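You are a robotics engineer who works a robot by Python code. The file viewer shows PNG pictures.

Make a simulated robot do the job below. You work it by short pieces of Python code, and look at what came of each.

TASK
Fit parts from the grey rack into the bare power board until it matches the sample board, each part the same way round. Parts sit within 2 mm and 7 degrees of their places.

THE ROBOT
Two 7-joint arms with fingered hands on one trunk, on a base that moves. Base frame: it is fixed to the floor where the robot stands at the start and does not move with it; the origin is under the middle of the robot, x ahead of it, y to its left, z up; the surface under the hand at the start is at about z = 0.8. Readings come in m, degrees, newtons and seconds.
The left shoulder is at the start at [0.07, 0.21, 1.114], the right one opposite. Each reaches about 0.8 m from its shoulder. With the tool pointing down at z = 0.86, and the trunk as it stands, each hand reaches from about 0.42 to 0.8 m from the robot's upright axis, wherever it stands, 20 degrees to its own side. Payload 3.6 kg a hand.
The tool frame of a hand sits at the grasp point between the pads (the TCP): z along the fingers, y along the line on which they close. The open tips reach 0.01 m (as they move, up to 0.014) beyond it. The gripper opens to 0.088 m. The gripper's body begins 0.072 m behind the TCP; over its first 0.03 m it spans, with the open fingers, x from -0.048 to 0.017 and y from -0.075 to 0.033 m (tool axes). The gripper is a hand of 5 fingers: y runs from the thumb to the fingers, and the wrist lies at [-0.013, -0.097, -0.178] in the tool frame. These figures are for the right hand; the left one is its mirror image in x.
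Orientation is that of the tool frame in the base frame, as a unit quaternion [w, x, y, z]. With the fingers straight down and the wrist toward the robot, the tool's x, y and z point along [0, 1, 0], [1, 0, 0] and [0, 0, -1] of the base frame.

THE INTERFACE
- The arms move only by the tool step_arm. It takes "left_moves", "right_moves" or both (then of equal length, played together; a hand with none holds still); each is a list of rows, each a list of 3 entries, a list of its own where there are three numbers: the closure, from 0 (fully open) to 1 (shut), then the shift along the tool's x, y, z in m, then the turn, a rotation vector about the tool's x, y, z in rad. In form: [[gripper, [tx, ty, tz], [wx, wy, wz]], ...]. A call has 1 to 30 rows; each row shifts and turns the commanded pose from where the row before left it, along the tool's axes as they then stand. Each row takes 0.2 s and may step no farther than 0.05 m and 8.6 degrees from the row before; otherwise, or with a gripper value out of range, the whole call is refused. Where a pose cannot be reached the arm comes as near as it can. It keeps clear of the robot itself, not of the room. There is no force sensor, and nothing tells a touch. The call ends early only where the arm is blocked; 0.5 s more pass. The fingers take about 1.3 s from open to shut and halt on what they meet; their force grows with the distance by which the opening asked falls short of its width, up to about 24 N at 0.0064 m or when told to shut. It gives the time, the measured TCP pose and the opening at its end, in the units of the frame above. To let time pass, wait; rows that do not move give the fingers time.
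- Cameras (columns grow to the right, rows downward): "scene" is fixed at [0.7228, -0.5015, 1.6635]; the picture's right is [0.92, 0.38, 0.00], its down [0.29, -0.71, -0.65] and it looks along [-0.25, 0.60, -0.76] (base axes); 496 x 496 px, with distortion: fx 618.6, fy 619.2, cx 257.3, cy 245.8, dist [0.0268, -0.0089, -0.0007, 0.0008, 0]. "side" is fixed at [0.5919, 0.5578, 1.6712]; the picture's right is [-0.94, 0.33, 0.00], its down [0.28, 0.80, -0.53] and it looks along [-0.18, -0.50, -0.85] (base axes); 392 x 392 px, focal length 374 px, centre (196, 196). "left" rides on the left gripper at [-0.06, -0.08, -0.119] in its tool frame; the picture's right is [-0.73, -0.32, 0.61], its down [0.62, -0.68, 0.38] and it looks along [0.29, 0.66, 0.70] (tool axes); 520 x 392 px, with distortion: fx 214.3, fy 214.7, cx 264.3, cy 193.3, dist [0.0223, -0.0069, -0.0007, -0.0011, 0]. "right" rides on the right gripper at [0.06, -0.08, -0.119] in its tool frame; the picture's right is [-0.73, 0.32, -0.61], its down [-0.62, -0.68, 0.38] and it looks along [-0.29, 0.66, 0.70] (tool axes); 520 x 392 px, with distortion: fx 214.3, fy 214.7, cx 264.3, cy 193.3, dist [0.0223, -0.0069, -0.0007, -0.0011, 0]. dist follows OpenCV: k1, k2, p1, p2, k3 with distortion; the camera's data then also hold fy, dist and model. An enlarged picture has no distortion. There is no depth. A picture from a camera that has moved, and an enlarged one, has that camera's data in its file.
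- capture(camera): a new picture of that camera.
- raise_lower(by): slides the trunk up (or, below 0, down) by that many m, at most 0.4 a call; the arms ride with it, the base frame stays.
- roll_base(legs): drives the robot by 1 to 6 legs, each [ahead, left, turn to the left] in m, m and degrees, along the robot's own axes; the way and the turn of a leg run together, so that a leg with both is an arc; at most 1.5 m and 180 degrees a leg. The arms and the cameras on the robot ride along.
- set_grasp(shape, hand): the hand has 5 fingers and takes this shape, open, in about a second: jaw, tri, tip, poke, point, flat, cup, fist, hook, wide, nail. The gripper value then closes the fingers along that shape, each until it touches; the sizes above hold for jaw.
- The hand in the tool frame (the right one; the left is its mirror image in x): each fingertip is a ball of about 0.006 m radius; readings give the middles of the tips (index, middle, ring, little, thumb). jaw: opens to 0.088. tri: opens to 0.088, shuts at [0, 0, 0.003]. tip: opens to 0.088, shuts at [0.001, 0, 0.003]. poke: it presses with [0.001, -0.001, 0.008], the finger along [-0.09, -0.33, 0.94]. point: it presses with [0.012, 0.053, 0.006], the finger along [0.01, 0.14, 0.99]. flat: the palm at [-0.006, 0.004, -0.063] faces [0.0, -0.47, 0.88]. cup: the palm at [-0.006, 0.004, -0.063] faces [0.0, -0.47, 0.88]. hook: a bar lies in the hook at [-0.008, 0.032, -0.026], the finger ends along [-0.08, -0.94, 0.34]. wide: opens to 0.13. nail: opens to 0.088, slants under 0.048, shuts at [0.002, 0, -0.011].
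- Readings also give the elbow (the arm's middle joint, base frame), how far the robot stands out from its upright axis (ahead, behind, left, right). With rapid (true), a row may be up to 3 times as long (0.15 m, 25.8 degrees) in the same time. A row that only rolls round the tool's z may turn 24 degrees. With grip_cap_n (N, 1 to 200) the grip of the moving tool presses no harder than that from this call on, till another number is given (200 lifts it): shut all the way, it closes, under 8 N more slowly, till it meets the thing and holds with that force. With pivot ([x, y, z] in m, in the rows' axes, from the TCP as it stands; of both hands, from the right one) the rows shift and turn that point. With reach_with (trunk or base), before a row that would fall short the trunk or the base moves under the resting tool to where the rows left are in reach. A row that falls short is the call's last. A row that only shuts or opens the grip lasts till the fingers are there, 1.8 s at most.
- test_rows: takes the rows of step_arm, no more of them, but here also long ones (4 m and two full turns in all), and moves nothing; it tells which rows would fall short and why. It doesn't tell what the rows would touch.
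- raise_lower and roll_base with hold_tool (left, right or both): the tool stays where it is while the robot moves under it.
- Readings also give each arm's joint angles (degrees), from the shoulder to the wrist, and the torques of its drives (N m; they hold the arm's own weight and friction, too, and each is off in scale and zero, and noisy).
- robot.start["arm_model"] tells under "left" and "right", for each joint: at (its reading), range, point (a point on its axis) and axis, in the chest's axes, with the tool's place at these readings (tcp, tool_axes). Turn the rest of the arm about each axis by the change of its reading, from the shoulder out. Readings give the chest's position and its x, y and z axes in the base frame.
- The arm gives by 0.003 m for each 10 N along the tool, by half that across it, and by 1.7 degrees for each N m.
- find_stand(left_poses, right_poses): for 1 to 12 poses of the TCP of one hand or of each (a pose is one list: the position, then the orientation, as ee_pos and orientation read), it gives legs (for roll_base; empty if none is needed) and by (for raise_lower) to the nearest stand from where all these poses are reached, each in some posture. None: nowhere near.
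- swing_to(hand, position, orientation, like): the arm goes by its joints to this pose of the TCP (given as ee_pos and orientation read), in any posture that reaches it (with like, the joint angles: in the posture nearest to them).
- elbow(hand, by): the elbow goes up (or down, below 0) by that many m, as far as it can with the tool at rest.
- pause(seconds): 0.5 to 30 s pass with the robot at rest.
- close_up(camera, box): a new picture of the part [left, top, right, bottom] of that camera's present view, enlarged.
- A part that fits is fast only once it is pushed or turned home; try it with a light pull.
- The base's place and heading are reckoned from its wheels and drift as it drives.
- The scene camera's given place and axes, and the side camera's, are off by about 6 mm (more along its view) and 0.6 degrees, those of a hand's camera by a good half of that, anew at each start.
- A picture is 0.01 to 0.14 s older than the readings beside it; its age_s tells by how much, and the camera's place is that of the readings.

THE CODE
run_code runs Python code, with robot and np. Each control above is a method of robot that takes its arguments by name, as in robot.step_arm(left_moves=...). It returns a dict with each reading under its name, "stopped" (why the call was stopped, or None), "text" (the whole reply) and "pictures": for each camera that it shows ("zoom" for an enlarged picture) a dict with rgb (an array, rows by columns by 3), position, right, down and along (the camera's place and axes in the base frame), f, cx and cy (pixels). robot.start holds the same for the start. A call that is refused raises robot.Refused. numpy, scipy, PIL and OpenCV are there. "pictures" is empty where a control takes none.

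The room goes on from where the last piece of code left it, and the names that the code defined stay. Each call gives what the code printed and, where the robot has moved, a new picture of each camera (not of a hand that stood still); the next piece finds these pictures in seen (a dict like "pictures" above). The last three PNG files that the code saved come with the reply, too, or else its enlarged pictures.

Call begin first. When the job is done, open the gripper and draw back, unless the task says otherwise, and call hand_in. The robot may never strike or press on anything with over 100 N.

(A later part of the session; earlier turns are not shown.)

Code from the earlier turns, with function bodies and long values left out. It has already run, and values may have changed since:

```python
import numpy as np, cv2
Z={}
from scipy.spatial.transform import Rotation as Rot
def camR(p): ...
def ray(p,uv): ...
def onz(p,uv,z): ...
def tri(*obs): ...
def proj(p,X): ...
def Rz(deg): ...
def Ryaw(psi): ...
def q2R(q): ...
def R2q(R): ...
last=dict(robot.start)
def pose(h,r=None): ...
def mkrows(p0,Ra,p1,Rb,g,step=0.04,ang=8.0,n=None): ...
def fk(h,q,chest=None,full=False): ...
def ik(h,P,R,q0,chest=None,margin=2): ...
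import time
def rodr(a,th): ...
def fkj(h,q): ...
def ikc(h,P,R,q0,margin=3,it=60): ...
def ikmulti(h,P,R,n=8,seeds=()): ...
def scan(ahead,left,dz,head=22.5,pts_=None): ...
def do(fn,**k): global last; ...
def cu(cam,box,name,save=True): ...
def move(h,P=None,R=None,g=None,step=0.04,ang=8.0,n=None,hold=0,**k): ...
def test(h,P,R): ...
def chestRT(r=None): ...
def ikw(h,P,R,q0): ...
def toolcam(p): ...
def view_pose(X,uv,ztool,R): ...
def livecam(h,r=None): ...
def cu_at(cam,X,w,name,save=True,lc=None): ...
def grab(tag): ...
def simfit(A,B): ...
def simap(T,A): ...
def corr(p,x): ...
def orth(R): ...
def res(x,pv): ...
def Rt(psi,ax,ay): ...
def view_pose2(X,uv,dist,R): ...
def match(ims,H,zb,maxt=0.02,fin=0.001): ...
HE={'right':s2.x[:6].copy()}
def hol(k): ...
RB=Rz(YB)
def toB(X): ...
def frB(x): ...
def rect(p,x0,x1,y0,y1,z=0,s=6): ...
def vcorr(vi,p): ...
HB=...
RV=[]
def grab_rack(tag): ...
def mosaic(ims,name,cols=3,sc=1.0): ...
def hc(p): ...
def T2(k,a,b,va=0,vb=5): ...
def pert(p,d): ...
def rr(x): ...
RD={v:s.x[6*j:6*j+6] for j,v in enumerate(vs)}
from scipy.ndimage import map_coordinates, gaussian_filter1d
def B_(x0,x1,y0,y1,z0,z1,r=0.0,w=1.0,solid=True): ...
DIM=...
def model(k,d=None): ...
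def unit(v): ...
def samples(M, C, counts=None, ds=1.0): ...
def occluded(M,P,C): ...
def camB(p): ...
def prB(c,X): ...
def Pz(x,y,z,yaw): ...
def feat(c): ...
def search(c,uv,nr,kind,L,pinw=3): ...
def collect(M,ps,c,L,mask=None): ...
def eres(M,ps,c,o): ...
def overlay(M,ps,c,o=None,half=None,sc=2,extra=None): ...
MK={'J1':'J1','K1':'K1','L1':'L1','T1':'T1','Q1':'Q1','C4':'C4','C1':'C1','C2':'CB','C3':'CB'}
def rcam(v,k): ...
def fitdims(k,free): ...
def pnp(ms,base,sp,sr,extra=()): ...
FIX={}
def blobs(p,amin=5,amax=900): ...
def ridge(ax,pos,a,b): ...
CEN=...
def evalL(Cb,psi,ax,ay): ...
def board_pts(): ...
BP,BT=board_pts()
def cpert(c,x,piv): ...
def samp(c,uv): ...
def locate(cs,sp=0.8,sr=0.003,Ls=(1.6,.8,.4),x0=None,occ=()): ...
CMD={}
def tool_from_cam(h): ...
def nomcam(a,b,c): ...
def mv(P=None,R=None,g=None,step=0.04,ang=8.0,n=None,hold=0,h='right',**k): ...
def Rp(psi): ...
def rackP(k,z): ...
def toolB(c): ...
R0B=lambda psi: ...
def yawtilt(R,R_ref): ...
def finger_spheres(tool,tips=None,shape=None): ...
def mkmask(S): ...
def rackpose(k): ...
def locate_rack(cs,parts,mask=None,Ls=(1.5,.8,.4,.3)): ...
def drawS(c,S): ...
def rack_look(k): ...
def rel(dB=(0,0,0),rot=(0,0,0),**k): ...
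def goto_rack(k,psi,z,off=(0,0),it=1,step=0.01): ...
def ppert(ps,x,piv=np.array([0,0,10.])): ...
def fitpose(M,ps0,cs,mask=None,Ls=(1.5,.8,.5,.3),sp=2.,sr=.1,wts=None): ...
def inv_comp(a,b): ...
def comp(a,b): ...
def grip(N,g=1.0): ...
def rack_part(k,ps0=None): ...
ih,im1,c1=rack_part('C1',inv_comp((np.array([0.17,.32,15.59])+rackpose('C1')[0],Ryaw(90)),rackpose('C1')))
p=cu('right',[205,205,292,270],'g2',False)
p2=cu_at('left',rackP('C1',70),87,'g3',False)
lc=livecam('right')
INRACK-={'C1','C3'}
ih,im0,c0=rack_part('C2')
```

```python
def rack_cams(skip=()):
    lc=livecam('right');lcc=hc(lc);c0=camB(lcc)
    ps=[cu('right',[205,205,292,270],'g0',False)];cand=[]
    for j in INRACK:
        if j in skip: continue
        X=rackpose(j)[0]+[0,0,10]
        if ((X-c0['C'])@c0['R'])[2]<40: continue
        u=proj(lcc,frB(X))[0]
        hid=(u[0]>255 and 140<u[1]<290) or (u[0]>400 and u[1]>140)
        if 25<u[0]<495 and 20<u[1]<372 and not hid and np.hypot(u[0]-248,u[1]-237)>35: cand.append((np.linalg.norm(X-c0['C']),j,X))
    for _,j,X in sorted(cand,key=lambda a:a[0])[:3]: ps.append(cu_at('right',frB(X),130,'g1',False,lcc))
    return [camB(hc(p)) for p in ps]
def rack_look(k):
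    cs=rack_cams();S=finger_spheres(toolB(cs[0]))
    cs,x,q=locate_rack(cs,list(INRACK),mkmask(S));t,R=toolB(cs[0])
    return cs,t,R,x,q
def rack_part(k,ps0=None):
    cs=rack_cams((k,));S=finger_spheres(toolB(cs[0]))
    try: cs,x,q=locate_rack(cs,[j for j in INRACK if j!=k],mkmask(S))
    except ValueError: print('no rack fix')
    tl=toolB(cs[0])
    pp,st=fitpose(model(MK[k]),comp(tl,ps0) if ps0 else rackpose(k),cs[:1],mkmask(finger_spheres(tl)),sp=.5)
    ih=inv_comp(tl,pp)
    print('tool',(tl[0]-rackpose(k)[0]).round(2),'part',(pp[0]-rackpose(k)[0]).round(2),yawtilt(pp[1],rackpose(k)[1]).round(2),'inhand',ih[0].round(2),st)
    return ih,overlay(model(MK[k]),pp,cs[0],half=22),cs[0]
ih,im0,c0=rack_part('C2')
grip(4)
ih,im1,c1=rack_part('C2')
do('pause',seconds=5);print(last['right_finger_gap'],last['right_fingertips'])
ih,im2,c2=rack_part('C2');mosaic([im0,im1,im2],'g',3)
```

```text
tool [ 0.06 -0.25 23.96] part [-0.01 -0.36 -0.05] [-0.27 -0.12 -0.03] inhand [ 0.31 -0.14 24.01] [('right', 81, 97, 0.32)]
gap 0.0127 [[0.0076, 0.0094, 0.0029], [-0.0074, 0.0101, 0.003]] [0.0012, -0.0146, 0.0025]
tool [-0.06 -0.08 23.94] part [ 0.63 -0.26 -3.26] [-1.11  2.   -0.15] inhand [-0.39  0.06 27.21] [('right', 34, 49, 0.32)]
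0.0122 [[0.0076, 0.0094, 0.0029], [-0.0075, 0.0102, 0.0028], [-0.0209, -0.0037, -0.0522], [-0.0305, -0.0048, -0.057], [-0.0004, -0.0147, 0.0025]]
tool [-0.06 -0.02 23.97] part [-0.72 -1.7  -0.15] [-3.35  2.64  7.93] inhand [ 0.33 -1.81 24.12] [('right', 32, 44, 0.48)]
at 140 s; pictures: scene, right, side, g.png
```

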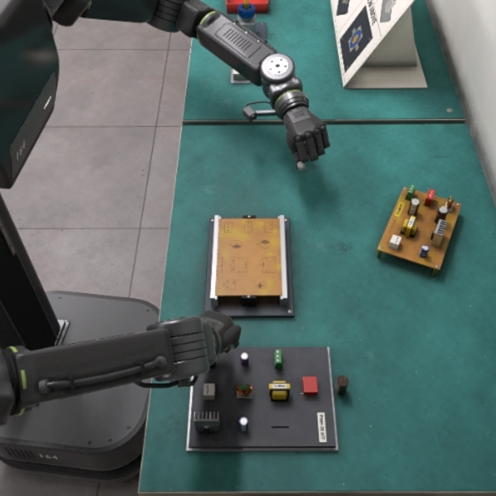

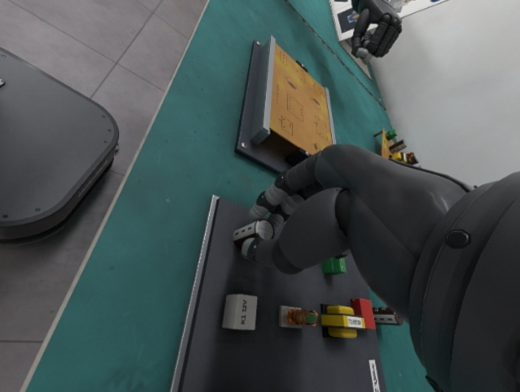

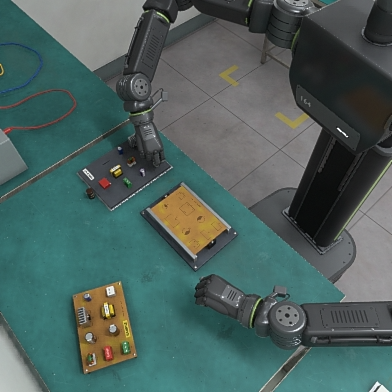

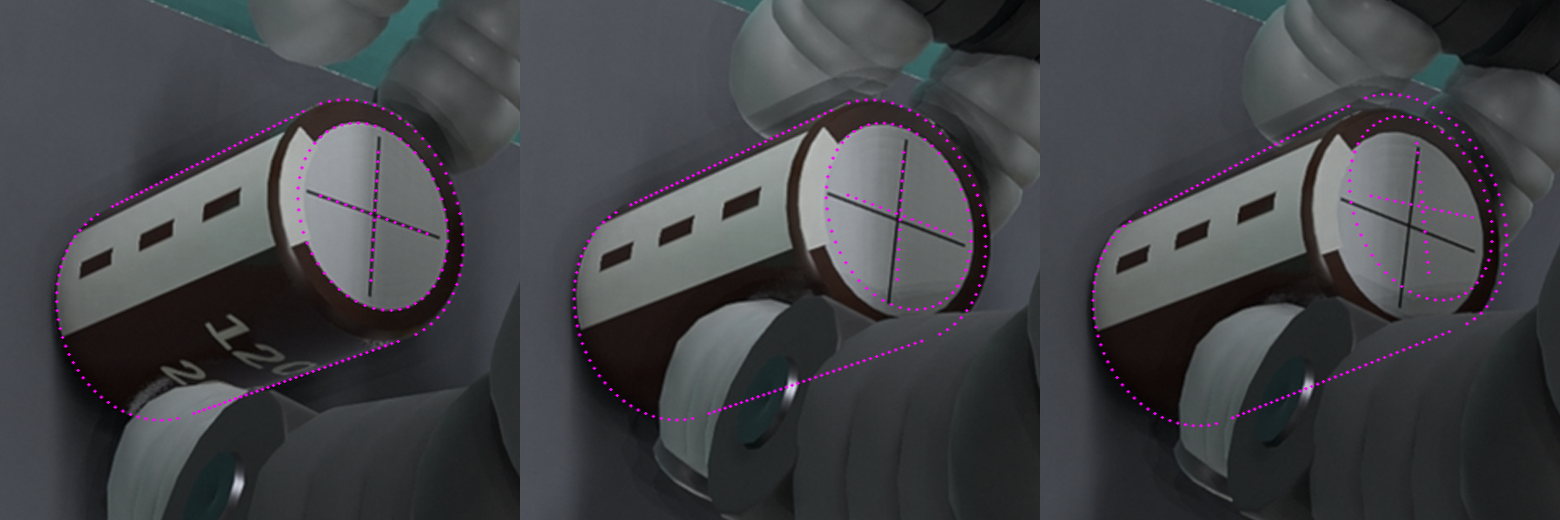

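```python
def score(M,ps,cs,mask):
    s=0
    for c in cs:
        o=collect(M,ps,c,.3,mask)
        if o is None: continue
        r=((o['uv']-o['tgt'])*o['nr']).sum(1);s+=(o['w']*np.exp(-.5*(r/.8)**2)).sum()
    return s
def fitmulti(M,ps0,cs,mask,n=10,st=1.2,sa=3,seed=0,**k):
    rg=np.random.default_rng(seed);out=[]
    for i in range(n):
        x=np.r_[rg.normal(0,st,3),np.radians(rg.normal(0,sa,3))]*(i>0)
        try: pp,s_=fitpose(M,ppert(ps0,x),cs,mask,**k)
        except ValueError: continue
        out.append((score(M,pp,cs,mask),pp,s_))
    out.sort(key=lambda o:-o[0]);return out[0][1],out[0][2],[round(o[0]) for o in out]
def diffim(a,b):
    A=cv2.cvtColor(a,cv2.COLOR_RGB2GRAY);B=cv2.cvtColor(b,cv2.COLOR_RGB2GRAY);return np.clip(np.dstack([A,B,B]).astype(int)*1.6,0,255).astype(np.uint8)
t0=time.time();ims=[]
for c in(c1,c2):
    tl=toolB(c);pp,st,sc=fitmulti(model('CB'),rackpose('C2'),[c],mkmask(finger_spheres(tl)),sp=1)
    print((pp[0]-rackpose('C2')[0]).round(2),yawtilt(pp[1],rackpose('C2')[1]).round(2),st,sc,time.time()-t0);ims.append(overlay(model('CB'),pp,c,half=22))
mosaic(ims+[diffim(c1['rgb'],c2['rgb'])],'g',3)
```

```text
[ 2.44  0.56 -5.97] [-0.75  1.93 -4.15] [('right', 46, 56, 0.24)] [43, 39, 37, 35, 24, 23, 19, 18, 16, 10] 1.9822776317596436
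[-0.91 -0.04  0.62] [ 3.89 -2.89 -4.6 ] [('right', 49, 61, 0.38)] [37, 37, 36, 31, 29, 25, 19, 19, 15, 10] 3.145251512527466
at 140 s; pictures: g.png
```

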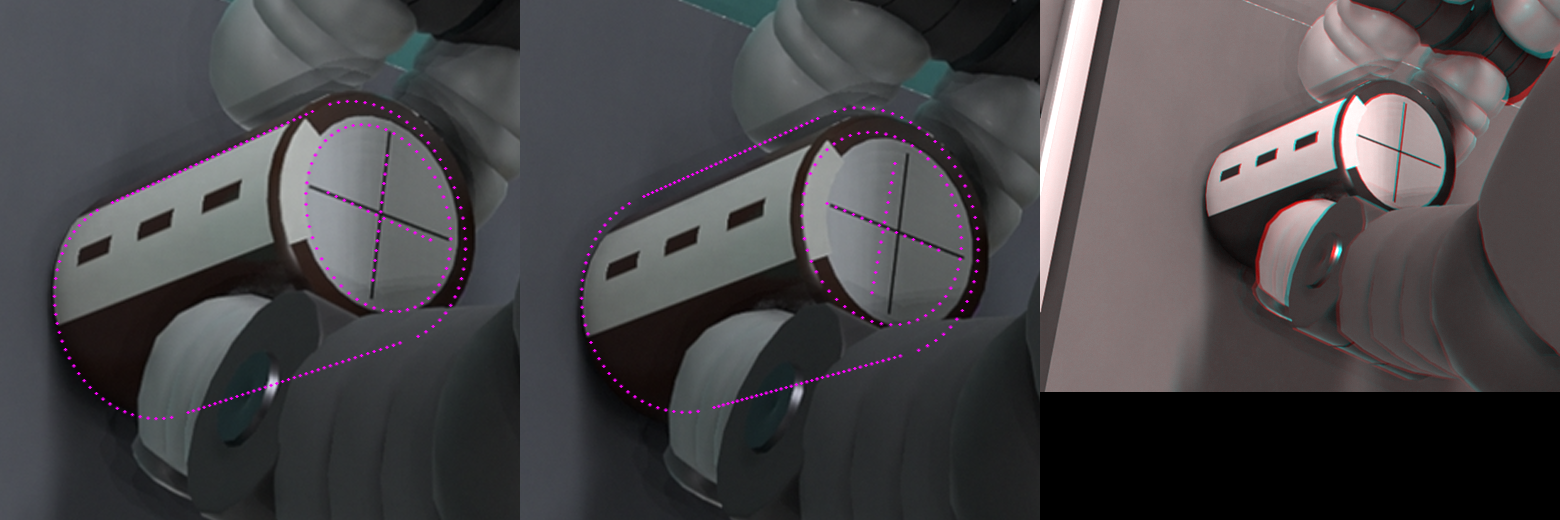

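```python
DIM['CB']['al']=30.;DIM['C4']['al']=30.
_model=model
def model(k,d=None):
    M=_model(k,d);d=d or DIM[k]
    if k in('CB','C4'):
        R,h=d['R'],d['h'];M[0]=('cyl',R,0,h,d['r'],.7);M[1]=('circ',M[1][1],M[1][2],1.3)
        for sg in(-1,1):
            a=np.radians(180+sg*d['al']);u=np.array([np.cos(a),np.sin(a),0]);M.append(('seg',u*(R+.05)+[0,0,1],u*(R+.05)+[0,0,h-1.5],'step',1.2,u))
    if k=='J1':
        M[1]=B_(-d['a2'],d['a2'],-d['b']-.01,d['b']+.01,d['h1']-.6,d['h'],.4)
    return M
def fitpose(M,ps0,cs,mask=None,Ls=(2,1.2,.7,.4,.3),sp=2.,sr=.1,wts=None):
    x=np.zeros(6)
    for L in Ls:
        ps=ppert(ps0,x);os=[]
        for n,c in enumerate(cs):
            o=collect(M,ps,c,L,mask)
            if o: o['X']=samples(M,ps[1].T@(c['C']-ps[0]),o['rec'])[0][o['idx']];o['s']=(wts[n] if wts else 1);o['fs']=max(.7,L*o['pxmm']*.3);os.append((c,o))
        for it in range(6):
            J=[];r=[]
            t,R=ppert(ps0,x)
            for c,o in os:
                def e(t,R): return ((prB(c,o['X']@R.T+t)-o['tgt'])*o['nr']).sum(1)
                r0=e(t,R);Jc=np.stack([(e(*ppert(ps0,x+np.eye(6)[j]*1e-4))-r0)/1e-4 for j in range(6)],1)
                w=o['w']*o['s']/o['fs']/np.sqrt(1+(r0/o['fs'])**2);J.append(Jc*w[:,None]);r.append(r0*w)
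            pw=np.r_[np.full(3,1/sp),np.full(3,1/sr)];J=np.vstack(J+[np.diag(pw)]);r=np.concatenate(r+[x*pw])
            x=x-np.linalg.lstsq(J,r,rcond=None)[0]
    t,R=ppert(ps0,x);st=[]
    for c,o in os:
        r=((prB(c,o['X']@R.T+t)-o['tgt'])*o['nr']).sum(1)[o['w']>.25];st.append((c['cam'],int((np.abs(r)<1).sum()),len(r),round(float(np.median(np.abs(r))),2) if len(r) else 0))
    return (t,R),st
for k,mk,c in(('C2','CB',c0),('C4','C4',camB(pert(hc(RV[5]['ims']['C4']),RD[5])))):
    sc=[]
    for al in np.arange(20,45,1.):
        M=model(mk,{**DIM[mk],'al':al});cc=[c] if k=='C2' else [rcam(5,'C4'),rcam(4,'C4'),camB(pert(Z['s_rack1'],FIX['scene']))]
        if k=='C4': ps_,_=fitpose(model(mk)[:4],rackpose(k),cc[2:],sp=.6,sr=.002);sc.append((score(M,ps_,cc[2:],None)+score(M,rackpose(k),cc[:2],None),al))
        else: sc.append((score(M,rackpose(k),cc,None),al))
    print(k,[(round(a),b) for a,b in sorted(sc)[-4:]]);DIM[mk]['al']=float(max(sc)[1])
ims=[overlay(model('CB'),rackpose('C2'),c0,half=22)]
for c in(c1,c2):
    tl=toolB(c);pp,st,sc=fitmulti(model('CB'),rackpose('C2'),[c],mkmask(finger_spheres(tl)),sp=1)
    print((pp[0]-rackpose('C2')[0]).round(2),yawtilt(pp[1],rackpose('C2')[1]).round(2),st,sc);ims.append(overlay(model('CB'),pp,c,half=22))
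mosaic(ims,'g',3)
```

```text
C2 [(74, np.float64(26.0)), (76, np.float64(31.0)), (78, np.float64(25.0)), (80, np.float64(30.0))]
C4 [(280, np.float64(31.0)), (289, np.float64(28.0)), (289, np.float64(30.0)), (293, np.float64(29.0))]
[ 1.91  0.78 -2.16] [ 2.74 -2.47 -2.52] [('right', 94, 97, 0.12)] [100, 99, 99, 99, 98, 95, 66, 52, 38, 25]
[ 2.08  0.85 -2.39] [ 2.69 -1.95 -2.97] [('right', 87, 91, 0.09)] [95, 95, 95, 95, 92, 92, 66, 57, 55, 49]
at 140 s; pictures: g.png
```

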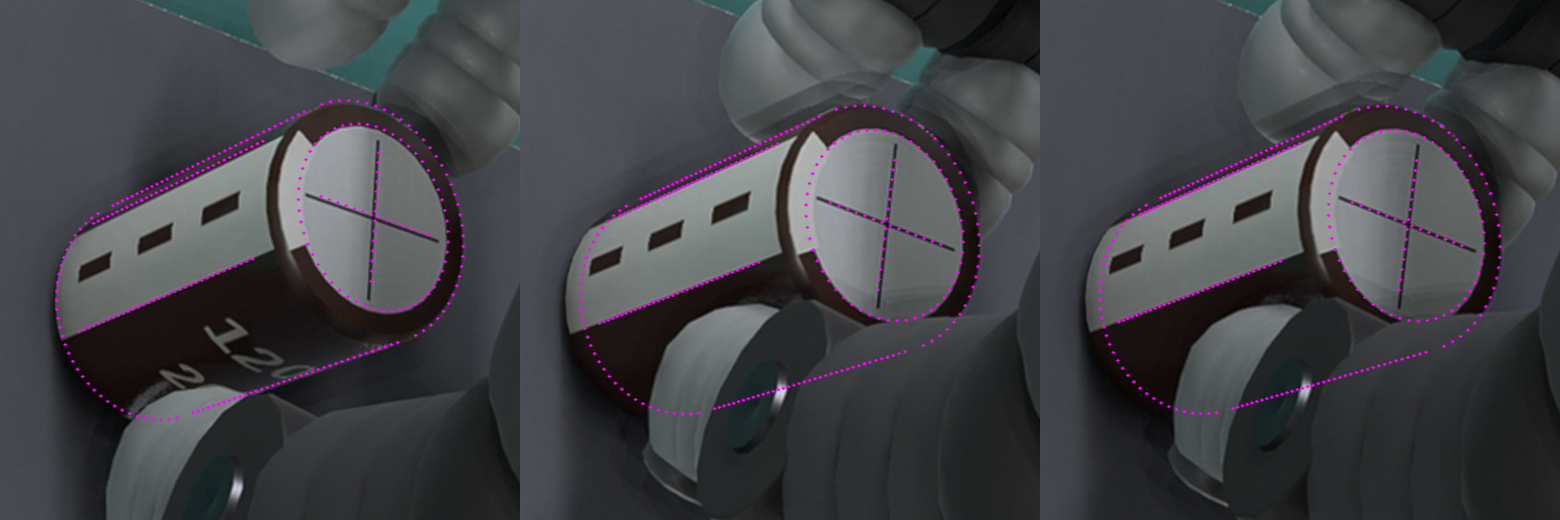

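```python
DIM['CB']['al']=28.6;DIM['C4']['al']=28.6
def hand_pic(): return camB(hc(cu('right',[205,205,292,270],'g0',False)))
def fing(): 
    f=np.array(last['right_fingertips'])*1000;return (last['right_finger_gap'],f[0].round(1).tolist(),f[1].round(1).tolist(),f[4].round(1).tolist())
rel((0,0,3),step=0.001,hold=1);a=hand_pic();print(fing())
rel((0,0,5),step=0.002,hold=1);b=hand_pic();print(fing())
do('pause',seconds=5);c=hand_pic();print(fing())
do('pause',seconds=5);d=hand_pic();print(fing())
mosaic([diffim(c2['rgb'],a['rgb']),diffim(a['rgb'],b['rgb']),diffim(b['rgb'],c['rgb']),diffim(c['rgb'],d['rgb'])],'g',2)
```

```text
(0.0122, [7.6, 9.4, 2.9], [-7.5, 10.2, 2.8], [-0.4, -14.7, 2.5])
(0.0121, [7.6, 9.4, 2.9], [-7.5, 10.2, 2.8], [-0.4, -14.7, 2.5])
(0.0133, [7.6, 9.4, 2.9], [-7.5, 10.2, 2.8], [-0.4, -14.7, 2.5])
(0.0121, [7.6, 9.4, 2.9], [-7.5, 10.2, 2.8], [-0.4, -14.7, 2.5])
at 152 s; pictures: scene, right, side, g.png
```

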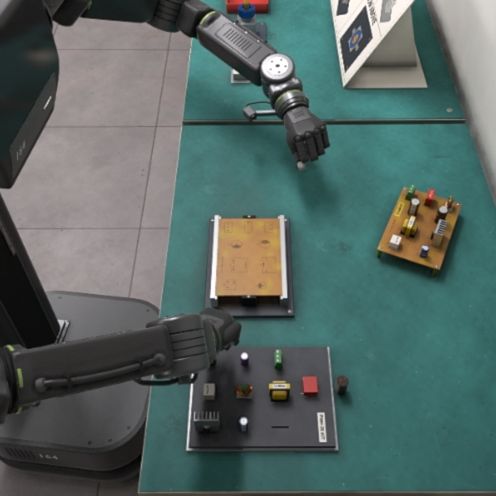

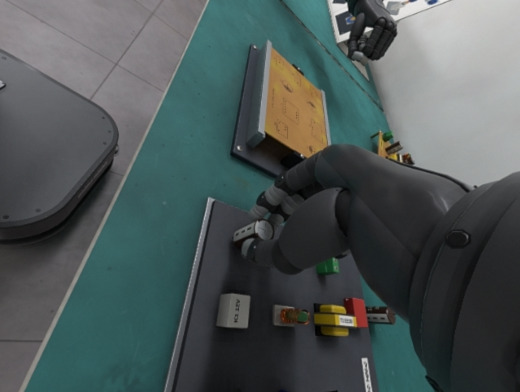

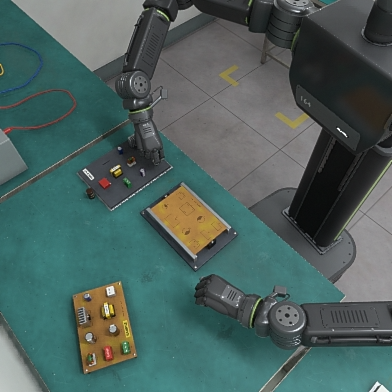

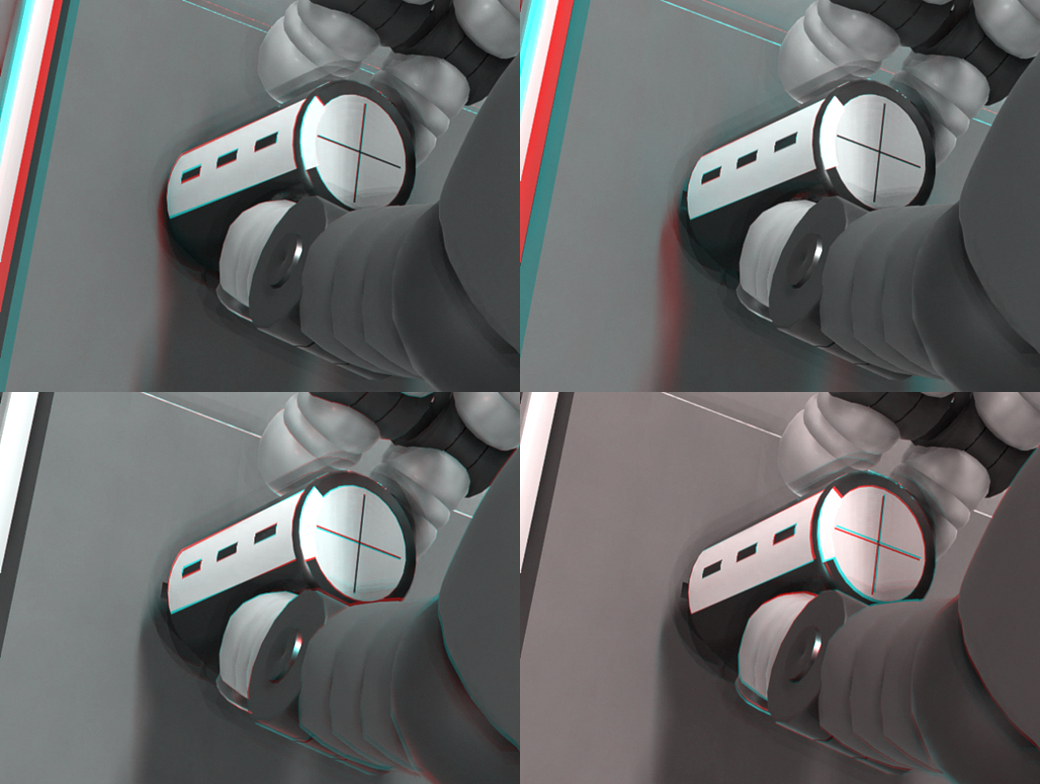

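```python
rel((0,0,35),step=0.006);a=hand_pic();print(fing())
assert last['right_finger_gap']>0.009
P=frB([30,28,24+20]);print(test('right',P,Rp(-20)))
P0,R_=CMD['right']
for f in(1/3,2/3,1):
    print(mv(P0+(P-P0)*f,Rp(70-90*f),step=0.01,ang=4),fing());assert last['right_finger_gap']>0.009
b=hand_pic()
mosaic([diffim(d['rgb'],a['rgb']),diffim(a['rgb'],b['rgb'])],'g',2)
```

```text
(0.012, [7.6, 9.4, 2.9], [-7.5, 10.2, 2.8], [0.2, -14.7, 3.6])
every row is in reach
[ 0.48  0.91 -1.95 -0.57 -0.01  0.07] (0.012, [7.6, 9.4, 2.9], [-7.5, 10.2, 2.8], [0.2, -14.7, 3.6])
[ 0.51 -0.48 -2.24 -0.43 -0.2  -0.12] (0.0118, [7.6, 9.4, 2.9], [-7.5, 10.2, 2.8], [0.2, -14.7, 3.6])
[-0.8   0.64 -2.33 -0.21 -0.09  0.12] (0.0106, [7.1, 9.9, 4.5], [-7.5, 10.2, 2.8], [0.2, -14.7, 3.6])
at 160 s; pictures: scene, right, side, g.png
```

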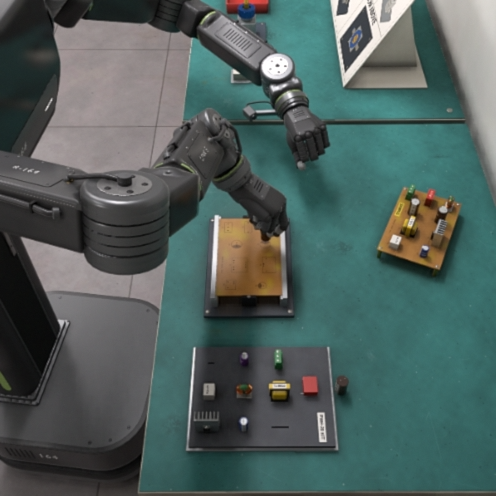

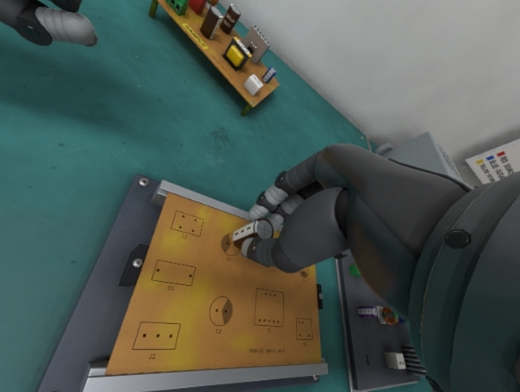

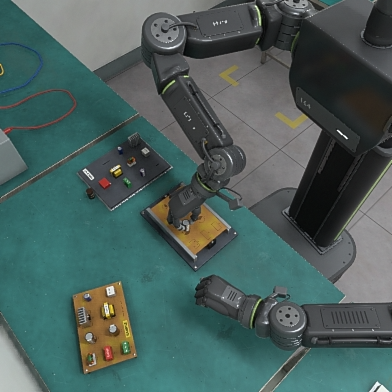

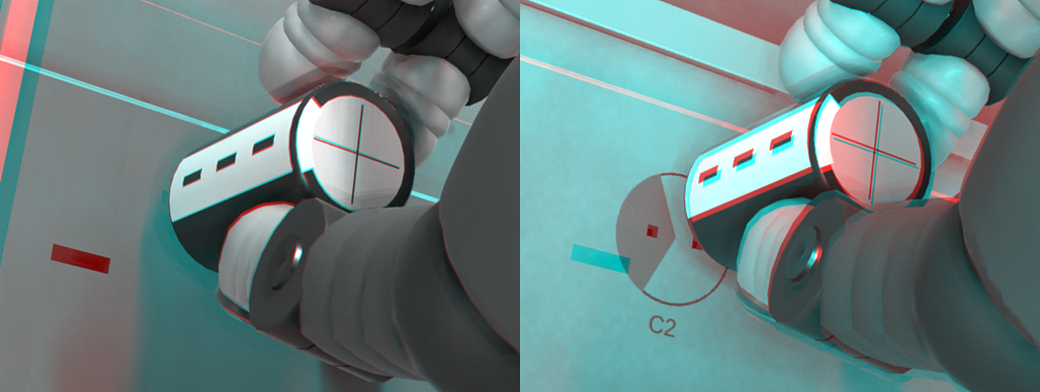

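```python
TGT={k:Pz(CEN[k][0],CEN[k][1],0,{'C2':-90,'C3':90}.get(k,0)) for k in CEN}
PINS={k:(np.array([list(p)+[0] for p in HB[k]])-TGT[k][0])@TGT[k][1] for k in CEN}
PINS['Q1']=np.vstack([PINS['Q1'],[[-9,y,0] for y in(-2.54,0,2.54)]])
PL=4.0
def upright(c,X,half=(26,20),s=12):
    z=unit(X-c['C']);x=unit(np.cross(z,[0,0,1.]));y=np.cross(z,x);D=np.linalg.norm(X-c['C']);W,H=int(2*half[0]*s),int(2*half[1]*s)
    v=dict(C=c['C'],R=np.stack([x,y,z],1),f=s*D,c=np.array([W/2,H/2]),cam=c['cam'])
    K=lambda a:np.array([[a['f'],0,a['c'][0]-.5],[0,a['f'],a['c'][1]-.5],[0,0,1]])
    v['rgb']=cv2.warpPerspective(c['rgb'],K(v)@v['R'].T@c['R']@np.linalg.inv(K(c)),(W,H),flags=cv2.INTER_CUBIC);return v
def dots(im,uv,col,r=1.2):
    for u in uv-.5: cv2.circle(im,(int(u[0]*16),int(u[1]*16)),int(r*16),col,-1,cv2.LINE_AA,4)
XL=[np.zeros(6)];LC={}
def board_cams(X,use=('right','left','scene','side'),occ=()):
    out={};info={}
    if 'right' in use:
        ps=[cu('right',[205,205,292,270],'b0',False)];lcc=hc(livecam('right'));u=proj(lcc,frB(BP));fr=((frB(BP)-lcc['position'])@lcc['along'])>.03
        ok=fr&(u[:,0]>5)&(u[:,1]>5)&(u[:,1]<387)&(u[:,0]<400)&((u[:,0]<250)|(u[:,1]>280)|(u[:,1]<140));u=u[ok]
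        for _ in range(2):
            if len(u)<15: break
            cnt=[((np.abs(u[:,0]-a[0])<82)&(np.abs(u[:,1]-a[1])<61)).sum() for a in u];a=u[int(np.argmax(cnt))]
            x0=np.clip(a[0]-87,0,346);y0=np.clip(a[1]-65,0,261);ps.append(cu('right',[x0,y0,x0+174,y0+131],'b1',False))
            u=u[~((u[:,0]>x0)&(u[:,0]<x0+174)&(u[:,1]>y0)&(u[:,1]<y0+131))]
        cs,x,q=locate([camB(hc(p)) for p in ps],occ=occ);out['right']=cs[0];info['right']=(q,x[:3].round(1).tolist())
    if 'left' in use:
        lcc=hc(livecam('left'));ps=[cu_at('left',frB(X),87,'l0',False,lcc),cu_at('left',frB([0,30,0]),174,'l1',False,lcc)]
        cs,x,q=locate([camB(hc(p)) for p in ps],Ls=(2.5,1.2,.6,.4),occ=occ);out['left']=cs[0];info['left']=(q,x[:3].round(1).tolist())
    for cam,w in(('scene',83),('side',65)):
        if cam in use:
            if cam not in LC: LC[cam]=pert(livecam(cam),FIX[cam])
            out[cam]=camB(pert(cu_at(cam,frB(X),w,'f0',False,LC[cam]),FIX[cam]))
    return out,info
# move the left mount correction to the outline fix
cs,x,q=locate([camB(hc(Z[n])) for n in('lva','lvb','lvc')],2,.01);p=Z['lva'];Rn=orth(camR(p))
HE['left']=np.r_[Rn.T@(frB(cs[0]['C'])-p['position']),Rot.from_matrix(Rn.T@RB@cs[0]['R']).as_rotvec()];print(HE['left'])
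def pinmodel(k): return [('seg',p+[0,0,-.3],p+[0,0,-PL],'pin',2.0,None) for p in PINS[k]]
def handmask(tl):
    S=finger_spheres(tl);t,R=tl
    ex=np.array([[-21,-5,-47,10],[-31,-7,-52,10],[-21,12,-45,11],[-33,8,-50,11],[-21,25,-60,13],[-35,20,-65,13],[-5,20,-60,16],[8,20,-60,14],[-15,0,-85,35],[0,-25,-65,22],[-13,-30,-110,42]],float)
    ex[:,:3]=ex[:,:3]@R.T+t;return mkmask(np.vstack([S,ex]))
ST={}
def look(k,ih,use=('right','left','scene','side'),n=4,pins=True,show=True,held=True,ps0=None):
    tl0=toolB(camB(hc(livecam('right'))));g0=comp(tl0,ih) if ps0 is None else ps0
    C,info=board_cams(g0[0]+g0[1]@[0,0,8],use,occ=[(k,g0)]);tl=toolB(C['right']) if 'right' in C else tl0
    M=model(MK[k])+(pinmodel(k) if pins else []);cs=list(C.values());mask=handmask(tl)
    pp,st,sc=fitmulti(M,comp(tl,ih) if ps0 is None else ps0,cs,mask,n=n,st=.7,sa=2,sp=2)
    tips=(PINS[k]+[0,0,-PL])@pp[1].T+pp[0];hl=PINS[k]@TGT[k][1].T+TGT[k][0]
    print(k,'pos',(pp[0]-TGT[k][0]).round(2),'rot',yawtilt(pp[1],TGT[k][1]).round(2),'tips',(tips-hl).mean(0).round(2),'max',np.abs(tips-hl)[:,:2].max().round(2),'gap',last['right_finger_gap'],'t',last['time'])
    if show:
        print('   ',st,sc,info)
        ims=[overlay(M,pp,c,half=24) for c in cs if c['cam']!='left']
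        if 'left' in C:
            v=upright(C['left'],pp[0]+[0,0,6],(21.6,21.6));ims.append(overlay(M,pp,v,half=24));v=upright(C['left'],(TGT[k][0]+pp[0])/2,(21.6,21.6));im=v['rgb'].copy();dots(im,prB(v,tips),(0,255,255));dots(im,prB(v,hl),(0,255,0));ims+= [im,v['rgb']]
        mosaic(ims,'g',3)
    ST.update(pp=pp,tl=tl,ih=inv_comp(tl,pp),tips=tips,hl=hl,C=C,k=k)
    return ST['ih']
ih=inv_comp(toolB(c2),pp)
t0=time.time();ih=look('C2',ih,n=8);print(time.time()-t0,ih[0])
```

```text
[ 0.0004 -0.0008 -0.0087  0.0013  0.0013  0.0018]
C2 pos [ 0.95 -0.22 17.65] rot [-1.8  -1.52 -1.18] tips [ 1.06 -0.35 13.65] max 1.13 gap 0.0106 t 160.0
    [('right', 96, 109, 0.21), ('left', 121, 147, 0.59), ('scene', 37, 45, 0.56), ('side', 124, 137, 0.3)] [344, 302, 300, 277, 277, 276, 275, 217] {'right': ((566, 0.04), [-1.1, -1.7, -0.0]), 'left': ((645, 0.09), [0.6, 0.3, 0.2])}
10.187354803085327 [-0.2969 -0.212  25.2245]
at 160 s; pictures: g.png
```

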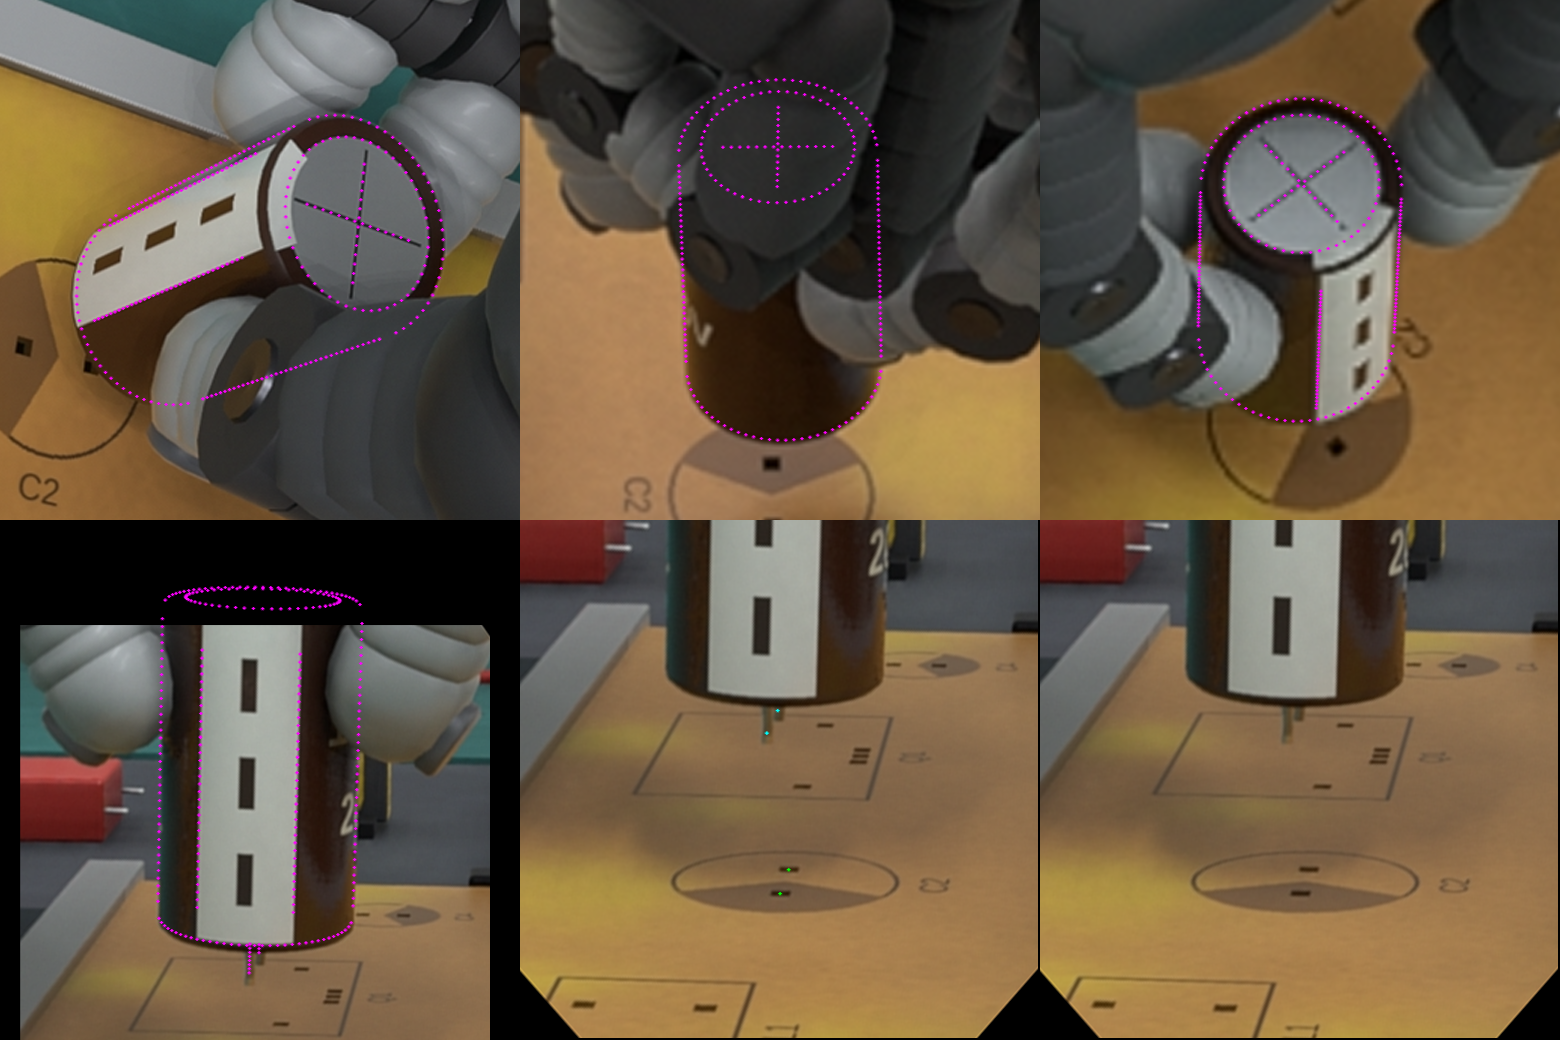

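```python
PL=4.7
_samples=samples
def search(c,uv,nr,kind,L,pinw=3):
    F=feat(c);s=np.arange(-L-6,L+6.01,.5);tg=np.stack([-nr[:,1],nr[:,0]],1);prof=0
    for o in(-2,-1,0,1,2):
        q=(uv[:,None]+s[None,:,None]*nr[:,None]+o*tg[:,None]-.5).astype(np.float32)
        prof=prof+cv2.remap(F,q[...,0],q[...,1],cv2.INTER_LINEAR,borderMode=cv2.BORDER_REPLICATE)/5
    g=np.linalg.norm(gaussian_filter1d(prof,1.6,axis=1,order=1),axis=2)*2
    gd=gaussian_filter1d(prof.mean(2),2.2,axis=1,order=2)*8
    gp=-gaussian_filter1d(prof[...,2]-prof[...,0],pinw,axis=1,order=2)*pinw**2*1.5
    g=np.where(kind[:,None]==0,g,np.where(kind[:,None]==1,gd,gp))
    pk=np.zeros_like(g,bool);pk[:,1:-1]=(g[:,1:-1]>=g[:,2:])&(g[:,1:-1]>g[:,:-2]);pk&=np.abs(s)<=L
    sc=np.where(pk,np.sqrt(np.clip(g,0,1.0))*np.exp(-.5*(s/(L*.6))**2),0);j=np.clip(sc.argmax(1),1,len(s)-2);i=np.arange(len(uv))
    a,b,cc=g[i,j-1],g[i,j],g[i,j+1];off=s[j]+.5*np.clip(.5*(a-cc)/np.minimum(a-2*b+cc,-1e-9),-1,1)
    return off,np.where(sc.max(1)>0,np.clip((b-0.07)/0.3,0,1),0)
_model2=model
def model(k,d=None):
    M=_model2(k,d)
    if k in('CB','C4'): m=M[0];M[0]=('cyl',m[1],-0.3,m[3],m[4],.9)
    return M
def servo(k,z,step=0.004,hold=2,off=(0,0),gain=1.0,rot=True):
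    pp=ST['pp'];des=(TGT[k][0]+[off[0],off[1],z],TGT[k][1])
    if not rot:
        d=np.r_[-(ST['tips']-ST['hl']).mean(0)[:2]+off,z-pp[0][2]];return rel(d*[gain,gain,1],step=step,hold=hold)
    ih=ST['ih'];Rt_=des[1]@ih[1].T;tt=des[0]-Rt_@ih[0];tl=ST['tl']
    return rel(tt-tl[0],yawtilt(Rt_,tl[1]),step=step,ang=3,hold=hold)
servo('C2',7);ih=look('C2',ih)
```

```text
C2 pos [-0.67 -1.01  7.75] rot [1.12 1.7  1.75] tips [-0.81 -0.92  3.05] max 0.92 gap 0.0128 t 161.2
    [('right', 115, 131, 0.22), ('left', 130, 166, 0.54), ('scene', 42, 45, 0.38), ('side', 140, 165, 0.24)] [416, 416, 334, 169] {'right': ((524, 0.05), [-0.1, 0.6, 1.0]), 'left': ((574, 0.06), [0.5, 0.1, 0.4])}
at 161 s; pictures: scene, right, side, g.png
```

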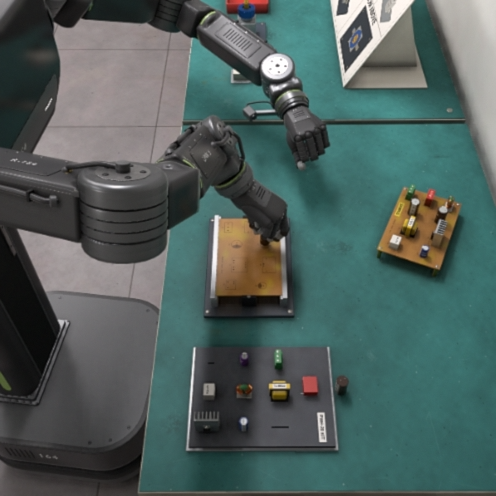

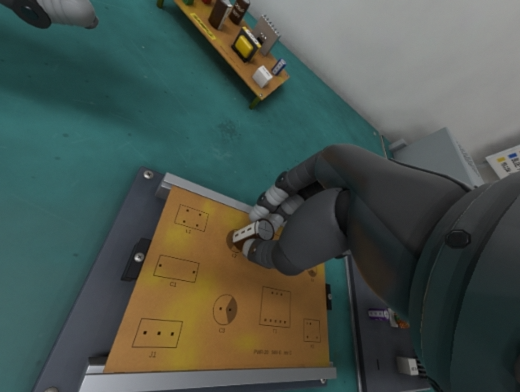

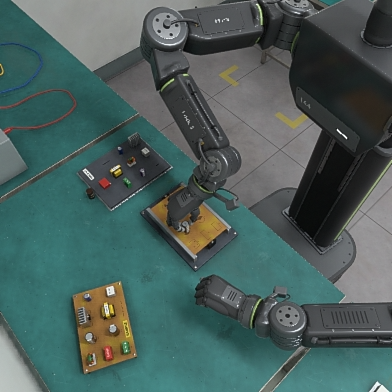

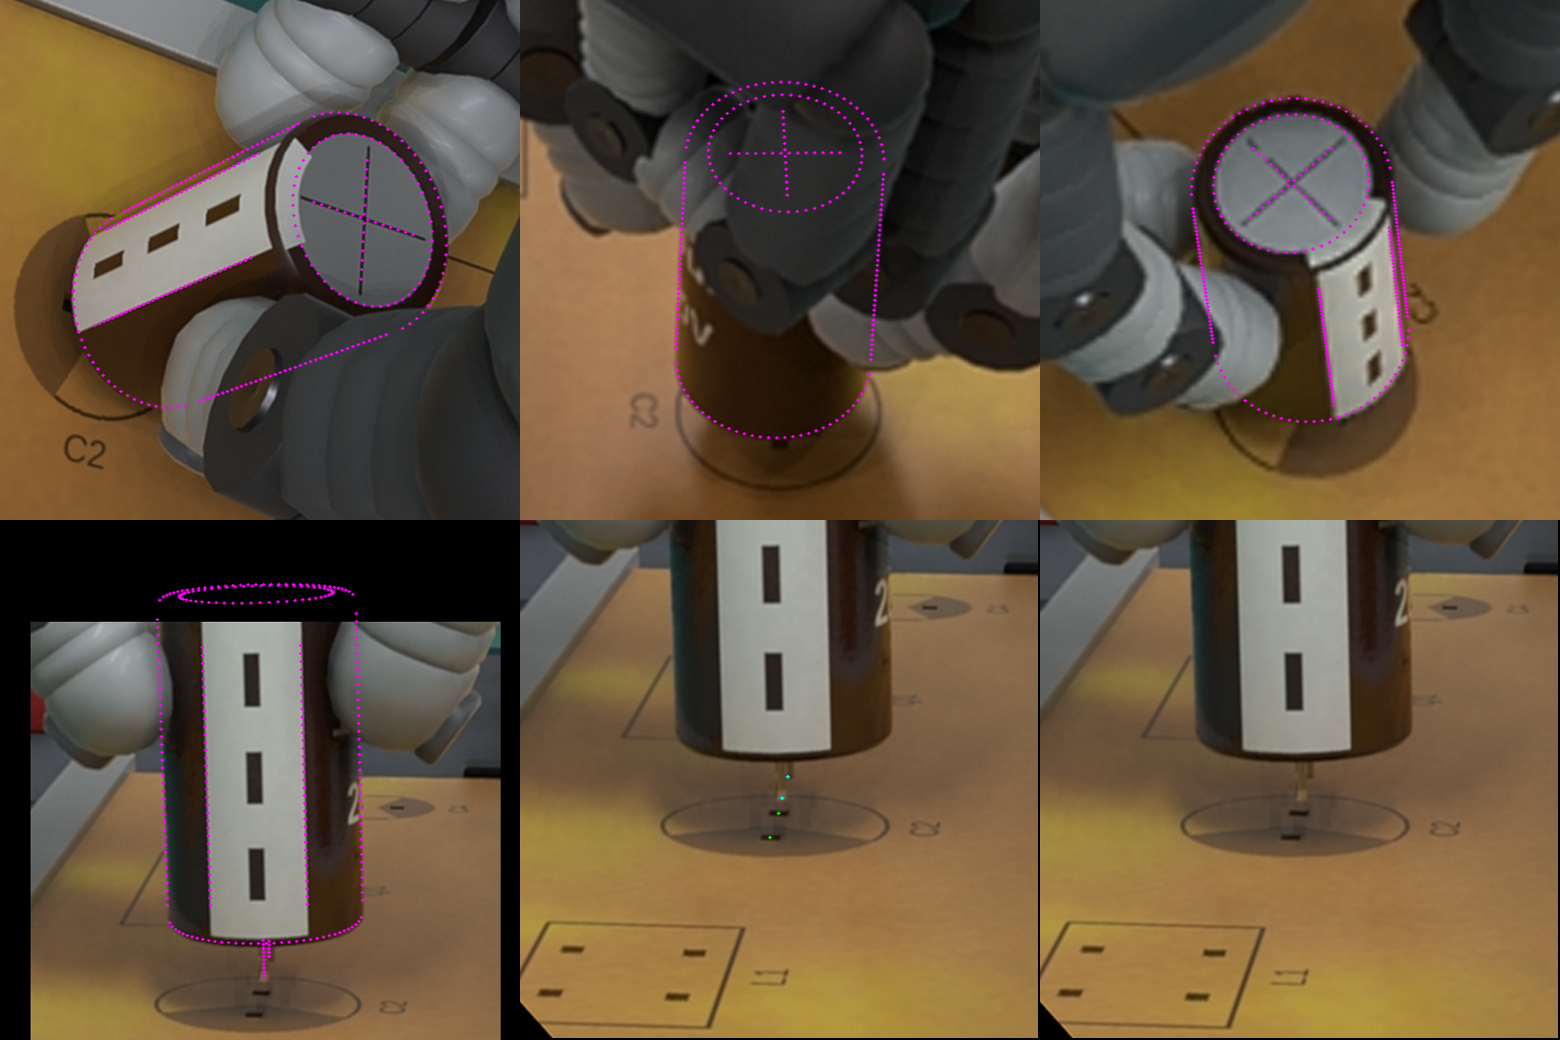

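```python
servo('C2',6.2,hold=1);ih=look('C2',ih,show=False,n=3)
for i in range(3):
    if np.abs(ST['tips']-ST['hl'])[:,:2].max()<0.25: break
    servo('C2',5.7,hold=1,rot=False);ih=look('C2',ih,show=False,n=3)
ih=look('C2',ih,n=1)
```

```text
C2 pos [0.02 0.01 6.27] rot [0.21 0.04 0.09] tips [0.02 0.03 1.57] max 0.03 gap 0.0128 t 162.7
C2 pos [0.02 0.01 6.27] rot [0.2  0.04 0.08] tips [0.02 0.02 1.57] max 0.03 gap 0.0128 t 162.7
    [('right', 116, 129, 0.18), ('left', 124, 166, 0.51), ('scene', 36, 42, 0.41), ('side', 138, 163, 0.23)] [413] {'right': ((530, 0.04), [-0.1, 0.3, 0.3]), 'left': ((562, 0.08), [0.6, 0.2, 0.3])}
at 163 s; pictures: scene, side, g.png
```

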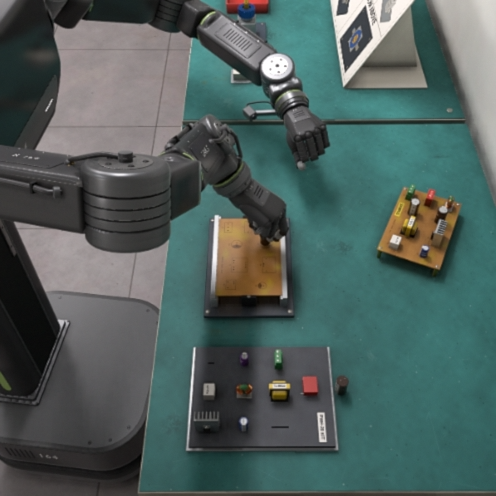

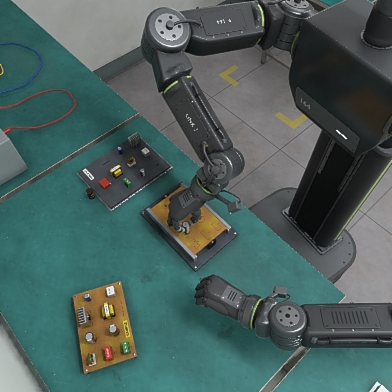

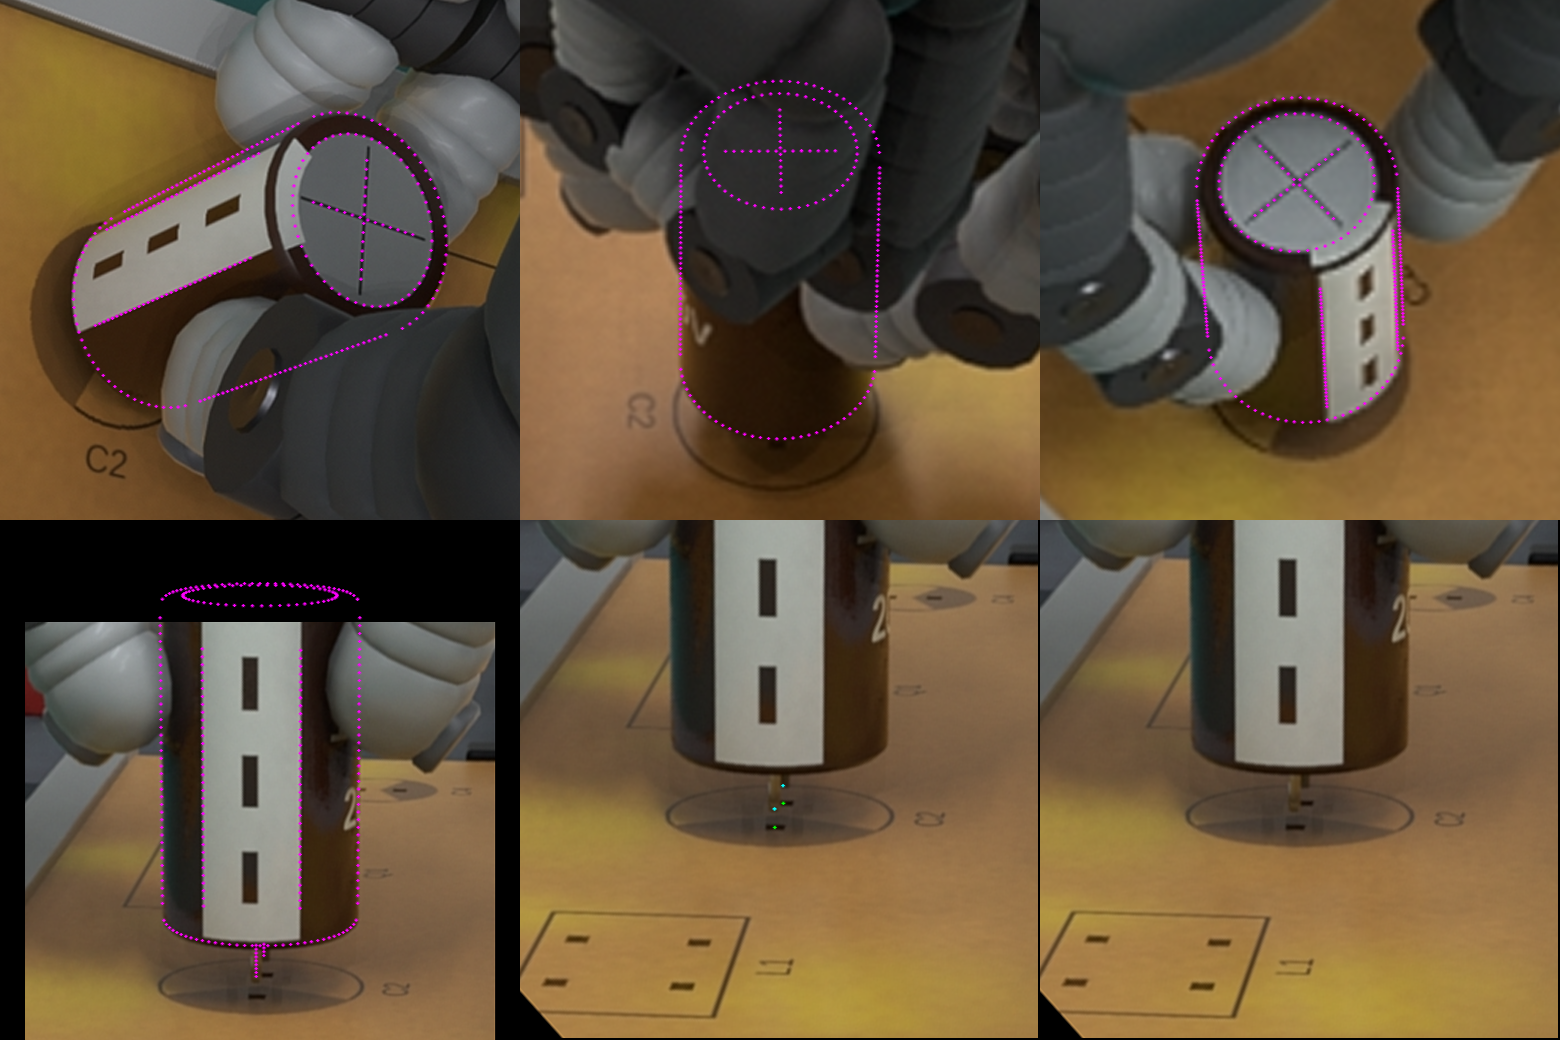

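```python
ih0=ih
rel((0,0,-3.2),step=0.0011,hold=1);ih=look('C2',ih,n=2);print(ih[0]-ih0[0])
```

```text
C2 pos [-0.79  0.14  4.77] rot [-0.05  0.31  0.18] tips [-0.82  0.13  0.07] max 0.83 gap 0.0135 t 163.9
    [('right', 119, 128, 0.12), ('left', 120, 164, 0.49), ('scene', 28, 34, 0.59), ('side', 132, 160, 0.23)] [403, 267] {'right': ((524, 0.05), [0.6, -0.5, 0.5]), 'left': ((560, 0.08), [0.6, 0.2, 0.4])}
[-0.1841 -0.1441 -0.797 ]
at 164 s; pictures: scene, side, g.png
```

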